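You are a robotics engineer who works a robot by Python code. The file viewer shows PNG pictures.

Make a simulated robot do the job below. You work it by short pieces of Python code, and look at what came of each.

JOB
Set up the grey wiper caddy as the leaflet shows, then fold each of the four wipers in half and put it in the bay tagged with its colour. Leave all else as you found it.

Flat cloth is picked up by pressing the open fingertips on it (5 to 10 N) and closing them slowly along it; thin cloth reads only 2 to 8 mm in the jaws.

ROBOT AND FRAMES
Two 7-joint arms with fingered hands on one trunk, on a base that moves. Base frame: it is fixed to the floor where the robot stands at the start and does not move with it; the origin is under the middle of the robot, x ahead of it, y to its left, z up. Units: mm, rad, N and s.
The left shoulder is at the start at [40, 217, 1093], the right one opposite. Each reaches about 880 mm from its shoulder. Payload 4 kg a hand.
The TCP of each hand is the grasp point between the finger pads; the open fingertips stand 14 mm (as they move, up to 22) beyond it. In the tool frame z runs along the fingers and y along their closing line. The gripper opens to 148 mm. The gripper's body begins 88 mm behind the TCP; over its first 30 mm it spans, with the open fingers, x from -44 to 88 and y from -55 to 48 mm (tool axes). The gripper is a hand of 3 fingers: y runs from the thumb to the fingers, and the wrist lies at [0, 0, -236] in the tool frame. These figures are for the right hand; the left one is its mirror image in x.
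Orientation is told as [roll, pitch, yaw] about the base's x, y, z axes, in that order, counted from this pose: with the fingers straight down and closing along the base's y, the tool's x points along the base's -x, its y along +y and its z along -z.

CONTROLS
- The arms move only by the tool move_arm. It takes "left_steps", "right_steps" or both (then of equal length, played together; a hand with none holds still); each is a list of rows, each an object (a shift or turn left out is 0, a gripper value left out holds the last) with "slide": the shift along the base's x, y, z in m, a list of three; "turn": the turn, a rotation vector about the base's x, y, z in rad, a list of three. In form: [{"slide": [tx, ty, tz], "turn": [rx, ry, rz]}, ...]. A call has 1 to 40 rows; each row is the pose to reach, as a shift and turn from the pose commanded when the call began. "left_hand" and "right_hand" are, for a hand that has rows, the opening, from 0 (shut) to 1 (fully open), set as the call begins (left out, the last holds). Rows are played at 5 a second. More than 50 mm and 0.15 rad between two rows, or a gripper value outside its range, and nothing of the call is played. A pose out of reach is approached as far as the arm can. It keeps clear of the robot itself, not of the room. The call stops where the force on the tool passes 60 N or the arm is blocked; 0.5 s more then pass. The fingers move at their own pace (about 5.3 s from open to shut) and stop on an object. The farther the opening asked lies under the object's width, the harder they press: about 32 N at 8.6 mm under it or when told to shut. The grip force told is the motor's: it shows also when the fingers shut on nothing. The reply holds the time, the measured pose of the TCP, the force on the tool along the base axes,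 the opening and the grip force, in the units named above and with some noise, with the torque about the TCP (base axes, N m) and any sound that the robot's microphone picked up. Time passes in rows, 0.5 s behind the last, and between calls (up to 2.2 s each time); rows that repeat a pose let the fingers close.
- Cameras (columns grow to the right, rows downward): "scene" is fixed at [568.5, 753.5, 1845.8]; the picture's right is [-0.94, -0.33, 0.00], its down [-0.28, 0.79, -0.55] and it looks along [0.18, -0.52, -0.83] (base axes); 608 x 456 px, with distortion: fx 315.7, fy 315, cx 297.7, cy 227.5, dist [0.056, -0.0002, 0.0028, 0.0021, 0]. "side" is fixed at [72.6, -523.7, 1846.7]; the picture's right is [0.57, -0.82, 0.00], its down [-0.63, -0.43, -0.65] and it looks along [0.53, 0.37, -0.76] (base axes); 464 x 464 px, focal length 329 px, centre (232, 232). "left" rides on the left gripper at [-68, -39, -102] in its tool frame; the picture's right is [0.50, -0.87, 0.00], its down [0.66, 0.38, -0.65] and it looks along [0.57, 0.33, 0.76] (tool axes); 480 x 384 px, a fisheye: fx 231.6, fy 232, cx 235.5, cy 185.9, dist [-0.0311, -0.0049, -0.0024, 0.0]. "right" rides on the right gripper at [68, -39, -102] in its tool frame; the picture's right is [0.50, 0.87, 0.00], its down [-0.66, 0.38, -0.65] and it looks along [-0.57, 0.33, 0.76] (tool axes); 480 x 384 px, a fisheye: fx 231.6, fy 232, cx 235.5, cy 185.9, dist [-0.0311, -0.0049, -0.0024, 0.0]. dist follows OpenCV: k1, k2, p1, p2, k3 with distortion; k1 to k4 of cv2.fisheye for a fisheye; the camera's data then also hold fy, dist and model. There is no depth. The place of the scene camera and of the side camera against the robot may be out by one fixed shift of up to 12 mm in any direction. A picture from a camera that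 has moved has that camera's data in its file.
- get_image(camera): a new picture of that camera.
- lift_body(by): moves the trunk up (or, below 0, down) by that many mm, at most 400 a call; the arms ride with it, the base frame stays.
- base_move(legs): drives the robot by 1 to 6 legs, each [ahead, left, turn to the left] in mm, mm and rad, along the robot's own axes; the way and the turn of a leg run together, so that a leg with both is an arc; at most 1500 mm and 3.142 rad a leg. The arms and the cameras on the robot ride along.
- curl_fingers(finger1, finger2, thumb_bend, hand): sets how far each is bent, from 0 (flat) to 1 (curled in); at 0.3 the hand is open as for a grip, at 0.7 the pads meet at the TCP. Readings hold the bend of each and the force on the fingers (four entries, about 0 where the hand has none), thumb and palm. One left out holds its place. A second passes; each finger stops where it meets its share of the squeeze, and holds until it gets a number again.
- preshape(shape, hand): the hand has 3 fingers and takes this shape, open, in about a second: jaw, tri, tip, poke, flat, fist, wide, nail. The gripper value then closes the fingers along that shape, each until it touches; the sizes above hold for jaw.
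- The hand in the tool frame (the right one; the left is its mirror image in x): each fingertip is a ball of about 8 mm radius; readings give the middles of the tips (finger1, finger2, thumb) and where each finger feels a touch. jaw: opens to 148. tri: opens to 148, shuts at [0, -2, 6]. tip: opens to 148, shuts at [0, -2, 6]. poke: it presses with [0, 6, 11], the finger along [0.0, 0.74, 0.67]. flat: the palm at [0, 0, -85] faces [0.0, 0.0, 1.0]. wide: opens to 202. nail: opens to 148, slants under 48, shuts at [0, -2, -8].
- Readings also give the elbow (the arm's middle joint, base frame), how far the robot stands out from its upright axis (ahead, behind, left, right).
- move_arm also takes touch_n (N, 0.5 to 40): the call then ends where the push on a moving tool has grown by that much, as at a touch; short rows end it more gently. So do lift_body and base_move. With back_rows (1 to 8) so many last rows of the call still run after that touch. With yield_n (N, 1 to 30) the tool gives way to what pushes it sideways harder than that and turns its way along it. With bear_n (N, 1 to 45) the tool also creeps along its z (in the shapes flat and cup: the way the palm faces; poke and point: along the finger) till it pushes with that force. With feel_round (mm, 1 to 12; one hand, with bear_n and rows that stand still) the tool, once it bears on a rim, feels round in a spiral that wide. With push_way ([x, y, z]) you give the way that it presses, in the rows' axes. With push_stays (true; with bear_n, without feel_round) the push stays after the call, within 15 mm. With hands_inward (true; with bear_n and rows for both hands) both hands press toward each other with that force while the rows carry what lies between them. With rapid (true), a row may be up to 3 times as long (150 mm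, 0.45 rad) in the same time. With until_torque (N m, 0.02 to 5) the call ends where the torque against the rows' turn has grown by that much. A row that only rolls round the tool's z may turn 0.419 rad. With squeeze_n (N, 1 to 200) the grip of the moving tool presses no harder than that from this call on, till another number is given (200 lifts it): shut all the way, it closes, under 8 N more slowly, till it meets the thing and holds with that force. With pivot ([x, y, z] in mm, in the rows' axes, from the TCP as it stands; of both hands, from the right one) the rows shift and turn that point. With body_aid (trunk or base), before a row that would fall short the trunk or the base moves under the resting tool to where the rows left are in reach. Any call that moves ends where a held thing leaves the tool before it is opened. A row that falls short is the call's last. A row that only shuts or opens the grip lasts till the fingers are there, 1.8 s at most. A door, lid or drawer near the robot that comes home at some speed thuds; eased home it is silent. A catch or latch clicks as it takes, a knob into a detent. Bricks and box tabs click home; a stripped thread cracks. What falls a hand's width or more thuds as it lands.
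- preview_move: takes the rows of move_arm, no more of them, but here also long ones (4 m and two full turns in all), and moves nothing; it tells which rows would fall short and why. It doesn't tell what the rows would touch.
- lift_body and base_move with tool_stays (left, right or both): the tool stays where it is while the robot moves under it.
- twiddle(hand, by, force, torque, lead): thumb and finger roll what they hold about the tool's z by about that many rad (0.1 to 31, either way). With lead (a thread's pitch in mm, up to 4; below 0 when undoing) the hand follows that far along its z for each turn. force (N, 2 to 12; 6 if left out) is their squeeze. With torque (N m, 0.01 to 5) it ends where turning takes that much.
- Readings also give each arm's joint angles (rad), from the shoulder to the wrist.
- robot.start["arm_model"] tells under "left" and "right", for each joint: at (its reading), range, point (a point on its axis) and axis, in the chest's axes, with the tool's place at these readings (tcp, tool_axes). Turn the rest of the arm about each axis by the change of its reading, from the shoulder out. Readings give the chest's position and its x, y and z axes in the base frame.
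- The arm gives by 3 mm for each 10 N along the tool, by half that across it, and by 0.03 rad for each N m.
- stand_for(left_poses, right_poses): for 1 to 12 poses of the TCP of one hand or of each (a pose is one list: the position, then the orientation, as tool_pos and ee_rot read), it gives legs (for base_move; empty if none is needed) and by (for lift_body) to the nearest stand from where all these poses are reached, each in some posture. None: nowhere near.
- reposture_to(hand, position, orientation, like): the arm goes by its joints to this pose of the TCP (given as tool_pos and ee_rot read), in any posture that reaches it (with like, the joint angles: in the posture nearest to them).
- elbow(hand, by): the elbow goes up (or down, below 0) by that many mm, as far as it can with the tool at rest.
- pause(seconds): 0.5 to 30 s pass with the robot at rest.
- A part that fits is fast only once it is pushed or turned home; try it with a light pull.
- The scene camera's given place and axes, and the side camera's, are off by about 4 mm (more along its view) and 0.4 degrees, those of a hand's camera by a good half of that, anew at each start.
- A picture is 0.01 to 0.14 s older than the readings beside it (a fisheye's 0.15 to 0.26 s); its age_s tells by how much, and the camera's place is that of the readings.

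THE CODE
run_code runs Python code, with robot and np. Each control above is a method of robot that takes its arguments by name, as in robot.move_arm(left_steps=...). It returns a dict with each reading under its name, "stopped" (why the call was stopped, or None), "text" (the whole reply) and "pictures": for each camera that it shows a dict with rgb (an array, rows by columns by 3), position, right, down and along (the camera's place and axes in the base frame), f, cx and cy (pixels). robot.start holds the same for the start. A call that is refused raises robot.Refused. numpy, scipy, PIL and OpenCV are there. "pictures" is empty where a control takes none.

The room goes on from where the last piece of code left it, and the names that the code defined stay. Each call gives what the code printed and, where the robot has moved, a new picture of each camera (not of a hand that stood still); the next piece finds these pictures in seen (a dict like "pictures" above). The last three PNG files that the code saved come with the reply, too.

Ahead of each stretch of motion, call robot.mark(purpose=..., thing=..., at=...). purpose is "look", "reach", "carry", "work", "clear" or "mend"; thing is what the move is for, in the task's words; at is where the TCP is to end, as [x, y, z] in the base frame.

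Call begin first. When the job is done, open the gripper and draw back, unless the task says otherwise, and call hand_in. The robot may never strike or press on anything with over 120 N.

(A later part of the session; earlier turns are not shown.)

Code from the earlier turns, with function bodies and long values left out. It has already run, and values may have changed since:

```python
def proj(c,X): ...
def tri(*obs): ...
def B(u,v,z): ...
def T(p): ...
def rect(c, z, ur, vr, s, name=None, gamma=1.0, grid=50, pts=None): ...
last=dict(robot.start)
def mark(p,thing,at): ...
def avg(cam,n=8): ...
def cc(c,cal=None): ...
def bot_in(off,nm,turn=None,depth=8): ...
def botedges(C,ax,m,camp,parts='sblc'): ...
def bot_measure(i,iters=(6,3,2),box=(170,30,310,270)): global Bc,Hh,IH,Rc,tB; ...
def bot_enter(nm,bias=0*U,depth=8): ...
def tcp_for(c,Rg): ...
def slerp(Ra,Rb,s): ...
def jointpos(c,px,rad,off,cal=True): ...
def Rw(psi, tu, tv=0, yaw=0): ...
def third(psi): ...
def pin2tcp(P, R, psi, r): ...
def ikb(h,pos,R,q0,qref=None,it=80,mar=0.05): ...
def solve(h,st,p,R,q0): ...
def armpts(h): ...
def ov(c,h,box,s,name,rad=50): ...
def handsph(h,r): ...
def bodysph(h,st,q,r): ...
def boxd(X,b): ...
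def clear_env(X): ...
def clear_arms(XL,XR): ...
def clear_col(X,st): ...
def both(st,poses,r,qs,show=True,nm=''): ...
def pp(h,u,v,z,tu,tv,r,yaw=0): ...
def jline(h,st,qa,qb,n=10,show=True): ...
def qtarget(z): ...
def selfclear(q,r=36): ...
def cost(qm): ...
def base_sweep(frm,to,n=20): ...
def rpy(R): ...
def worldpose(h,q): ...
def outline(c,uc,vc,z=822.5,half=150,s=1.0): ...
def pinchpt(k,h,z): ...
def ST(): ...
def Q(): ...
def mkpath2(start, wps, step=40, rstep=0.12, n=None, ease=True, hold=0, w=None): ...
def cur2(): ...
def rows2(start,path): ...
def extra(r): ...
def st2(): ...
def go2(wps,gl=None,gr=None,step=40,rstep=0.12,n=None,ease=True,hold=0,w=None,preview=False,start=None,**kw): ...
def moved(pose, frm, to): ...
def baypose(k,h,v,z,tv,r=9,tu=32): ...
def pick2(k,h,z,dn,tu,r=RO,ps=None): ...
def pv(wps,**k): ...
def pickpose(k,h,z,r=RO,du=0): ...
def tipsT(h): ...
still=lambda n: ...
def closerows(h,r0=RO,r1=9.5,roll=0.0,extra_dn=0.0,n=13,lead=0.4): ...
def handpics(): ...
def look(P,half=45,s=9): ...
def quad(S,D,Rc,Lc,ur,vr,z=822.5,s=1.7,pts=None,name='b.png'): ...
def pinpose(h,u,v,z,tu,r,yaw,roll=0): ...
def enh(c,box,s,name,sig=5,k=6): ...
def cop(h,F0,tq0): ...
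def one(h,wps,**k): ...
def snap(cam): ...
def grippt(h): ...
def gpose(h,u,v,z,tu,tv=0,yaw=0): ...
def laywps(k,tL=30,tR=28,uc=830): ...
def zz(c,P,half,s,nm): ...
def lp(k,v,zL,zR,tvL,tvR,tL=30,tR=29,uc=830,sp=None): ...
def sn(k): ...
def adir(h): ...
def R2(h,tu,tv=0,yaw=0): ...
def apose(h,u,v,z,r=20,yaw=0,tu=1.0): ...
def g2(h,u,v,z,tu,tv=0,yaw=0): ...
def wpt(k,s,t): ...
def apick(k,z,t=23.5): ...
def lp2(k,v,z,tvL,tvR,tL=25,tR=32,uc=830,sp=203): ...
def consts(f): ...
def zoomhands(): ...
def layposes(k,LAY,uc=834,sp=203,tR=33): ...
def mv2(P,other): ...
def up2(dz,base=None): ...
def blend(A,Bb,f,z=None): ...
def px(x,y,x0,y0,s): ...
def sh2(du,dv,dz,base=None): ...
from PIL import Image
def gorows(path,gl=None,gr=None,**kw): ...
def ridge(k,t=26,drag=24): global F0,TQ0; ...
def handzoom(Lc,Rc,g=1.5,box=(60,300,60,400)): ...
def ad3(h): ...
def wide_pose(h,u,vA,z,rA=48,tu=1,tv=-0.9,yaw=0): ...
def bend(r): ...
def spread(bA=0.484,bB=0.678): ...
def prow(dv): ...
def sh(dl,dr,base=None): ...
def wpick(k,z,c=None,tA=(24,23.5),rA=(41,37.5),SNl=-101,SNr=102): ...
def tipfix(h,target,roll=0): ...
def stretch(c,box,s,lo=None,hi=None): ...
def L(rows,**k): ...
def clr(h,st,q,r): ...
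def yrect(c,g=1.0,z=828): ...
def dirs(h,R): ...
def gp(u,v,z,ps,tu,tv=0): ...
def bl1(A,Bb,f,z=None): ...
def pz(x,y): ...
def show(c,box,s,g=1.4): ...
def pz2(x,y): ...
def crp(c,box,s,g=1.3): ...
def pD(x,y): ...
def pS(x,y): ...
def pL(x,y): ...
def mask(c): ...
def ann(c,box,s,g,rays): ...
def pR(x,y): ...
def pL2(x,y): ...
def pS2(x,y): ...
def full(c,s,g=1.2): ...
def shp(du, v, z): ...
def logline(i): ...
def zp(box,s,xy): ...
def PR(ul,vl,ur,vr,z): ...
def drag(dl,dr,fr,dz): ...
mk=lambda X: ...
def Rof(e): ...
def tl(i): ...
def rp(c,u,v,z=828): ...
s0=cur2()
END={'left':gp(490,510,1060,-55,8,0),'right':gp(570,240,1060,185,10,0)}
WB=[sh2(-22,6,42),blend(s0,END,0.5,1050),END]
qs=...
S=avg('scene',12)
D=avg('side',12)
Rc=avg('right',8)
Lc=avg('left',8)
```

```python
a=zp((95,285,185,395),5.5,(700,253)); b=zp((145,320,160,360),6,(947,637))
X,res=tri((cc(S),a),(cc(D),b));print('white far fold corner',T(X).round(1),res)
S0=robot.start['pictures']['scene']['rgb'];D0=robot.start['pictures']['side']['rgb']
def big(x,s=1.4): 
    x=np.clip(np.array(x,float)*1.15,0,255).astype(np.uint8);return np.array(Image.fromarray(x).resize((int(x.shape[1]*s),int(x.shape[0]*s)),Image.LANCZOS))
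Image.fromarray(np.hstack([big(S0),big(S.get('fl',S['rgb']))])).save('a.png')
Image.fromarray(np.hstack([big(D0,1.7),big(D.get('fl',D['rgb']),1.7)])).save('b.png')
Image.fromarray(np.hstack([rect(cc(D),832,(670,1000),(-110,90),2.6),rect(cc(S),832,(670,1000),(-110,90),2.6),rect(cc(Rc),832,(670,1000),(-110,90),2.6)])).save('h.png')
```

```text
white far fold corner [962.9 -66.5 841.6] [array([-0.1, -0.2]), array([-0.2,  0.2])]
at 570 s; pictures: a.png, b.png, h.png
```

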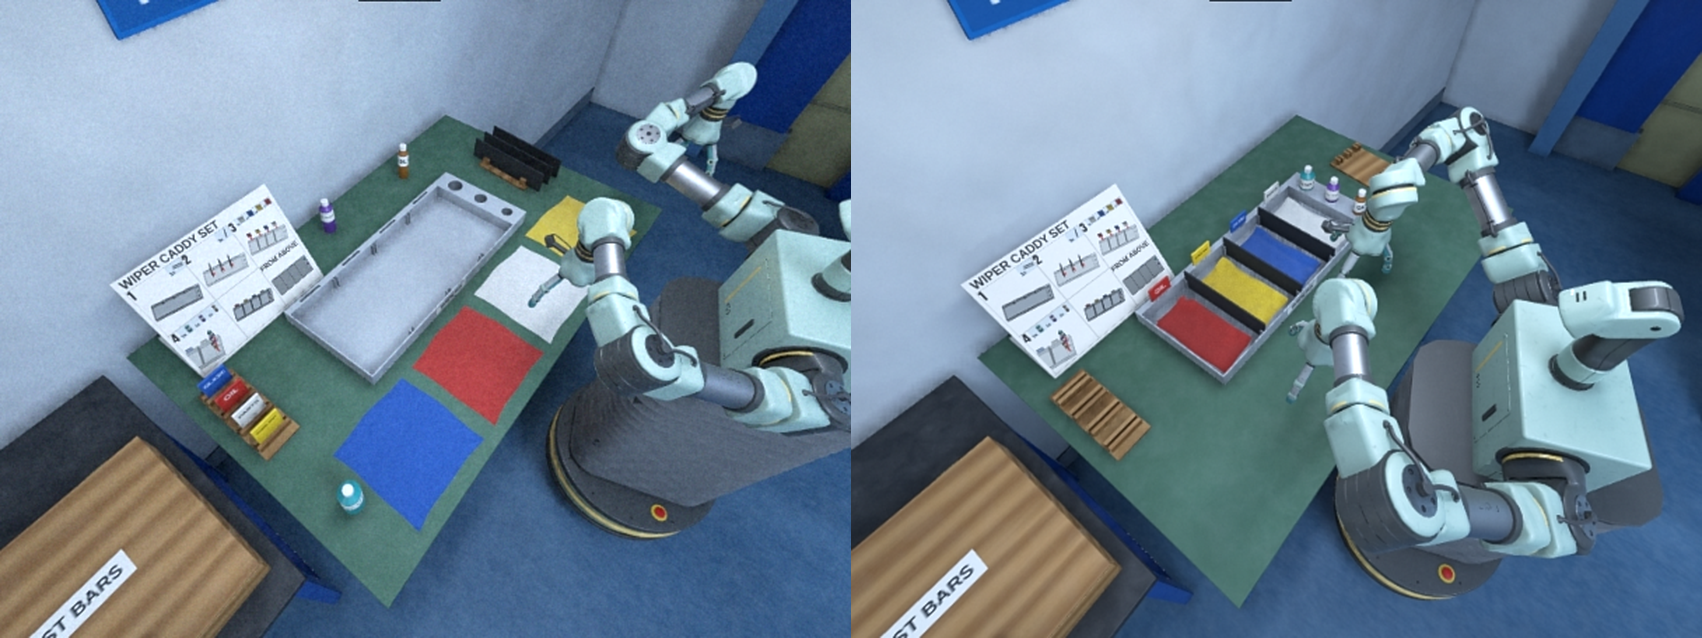

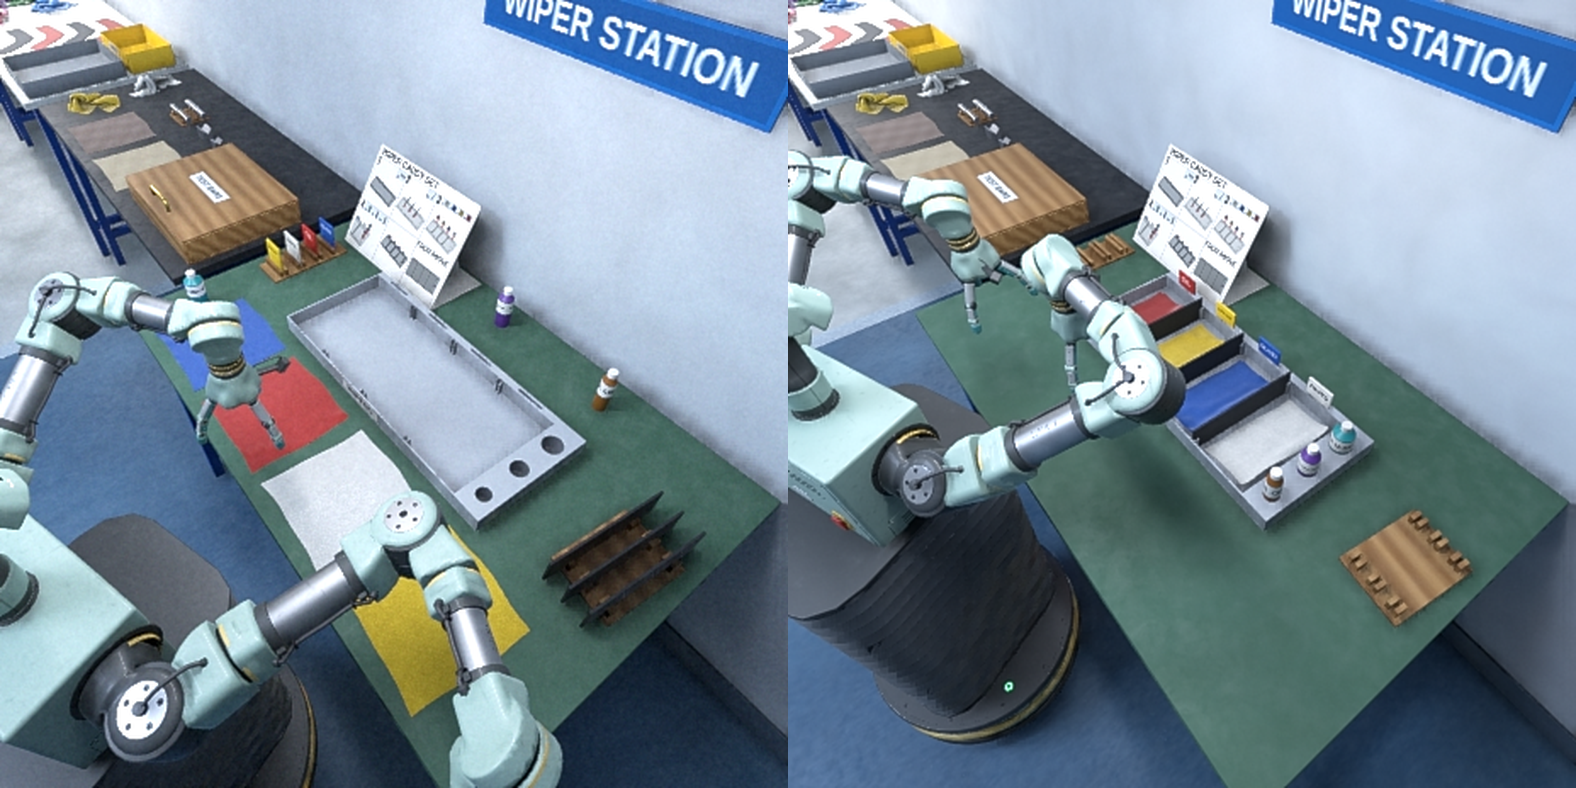

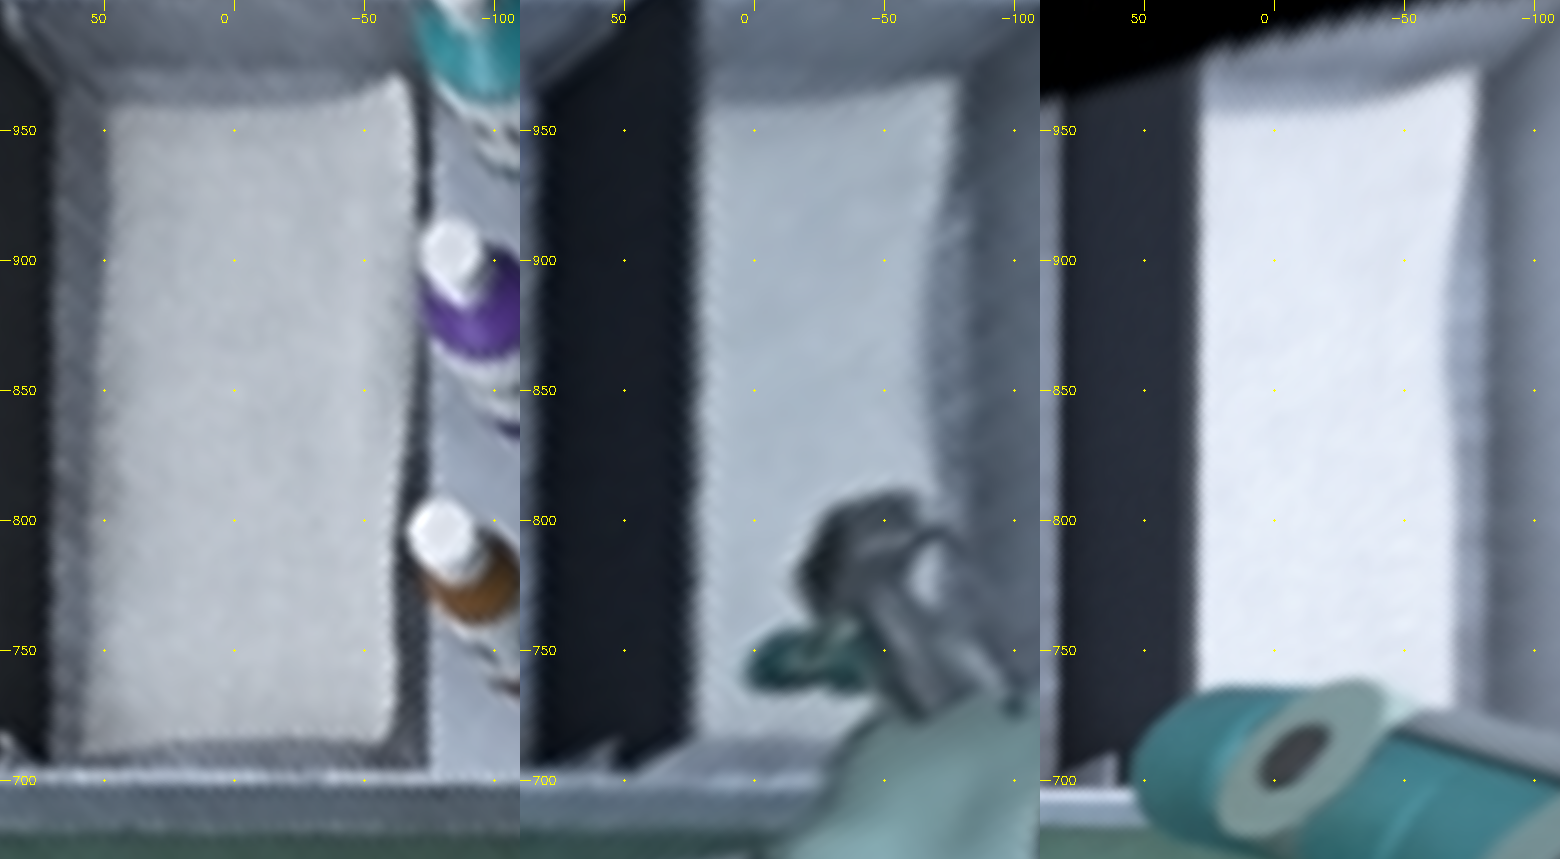

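Request:
hand_in()

```text
Handed in.
```

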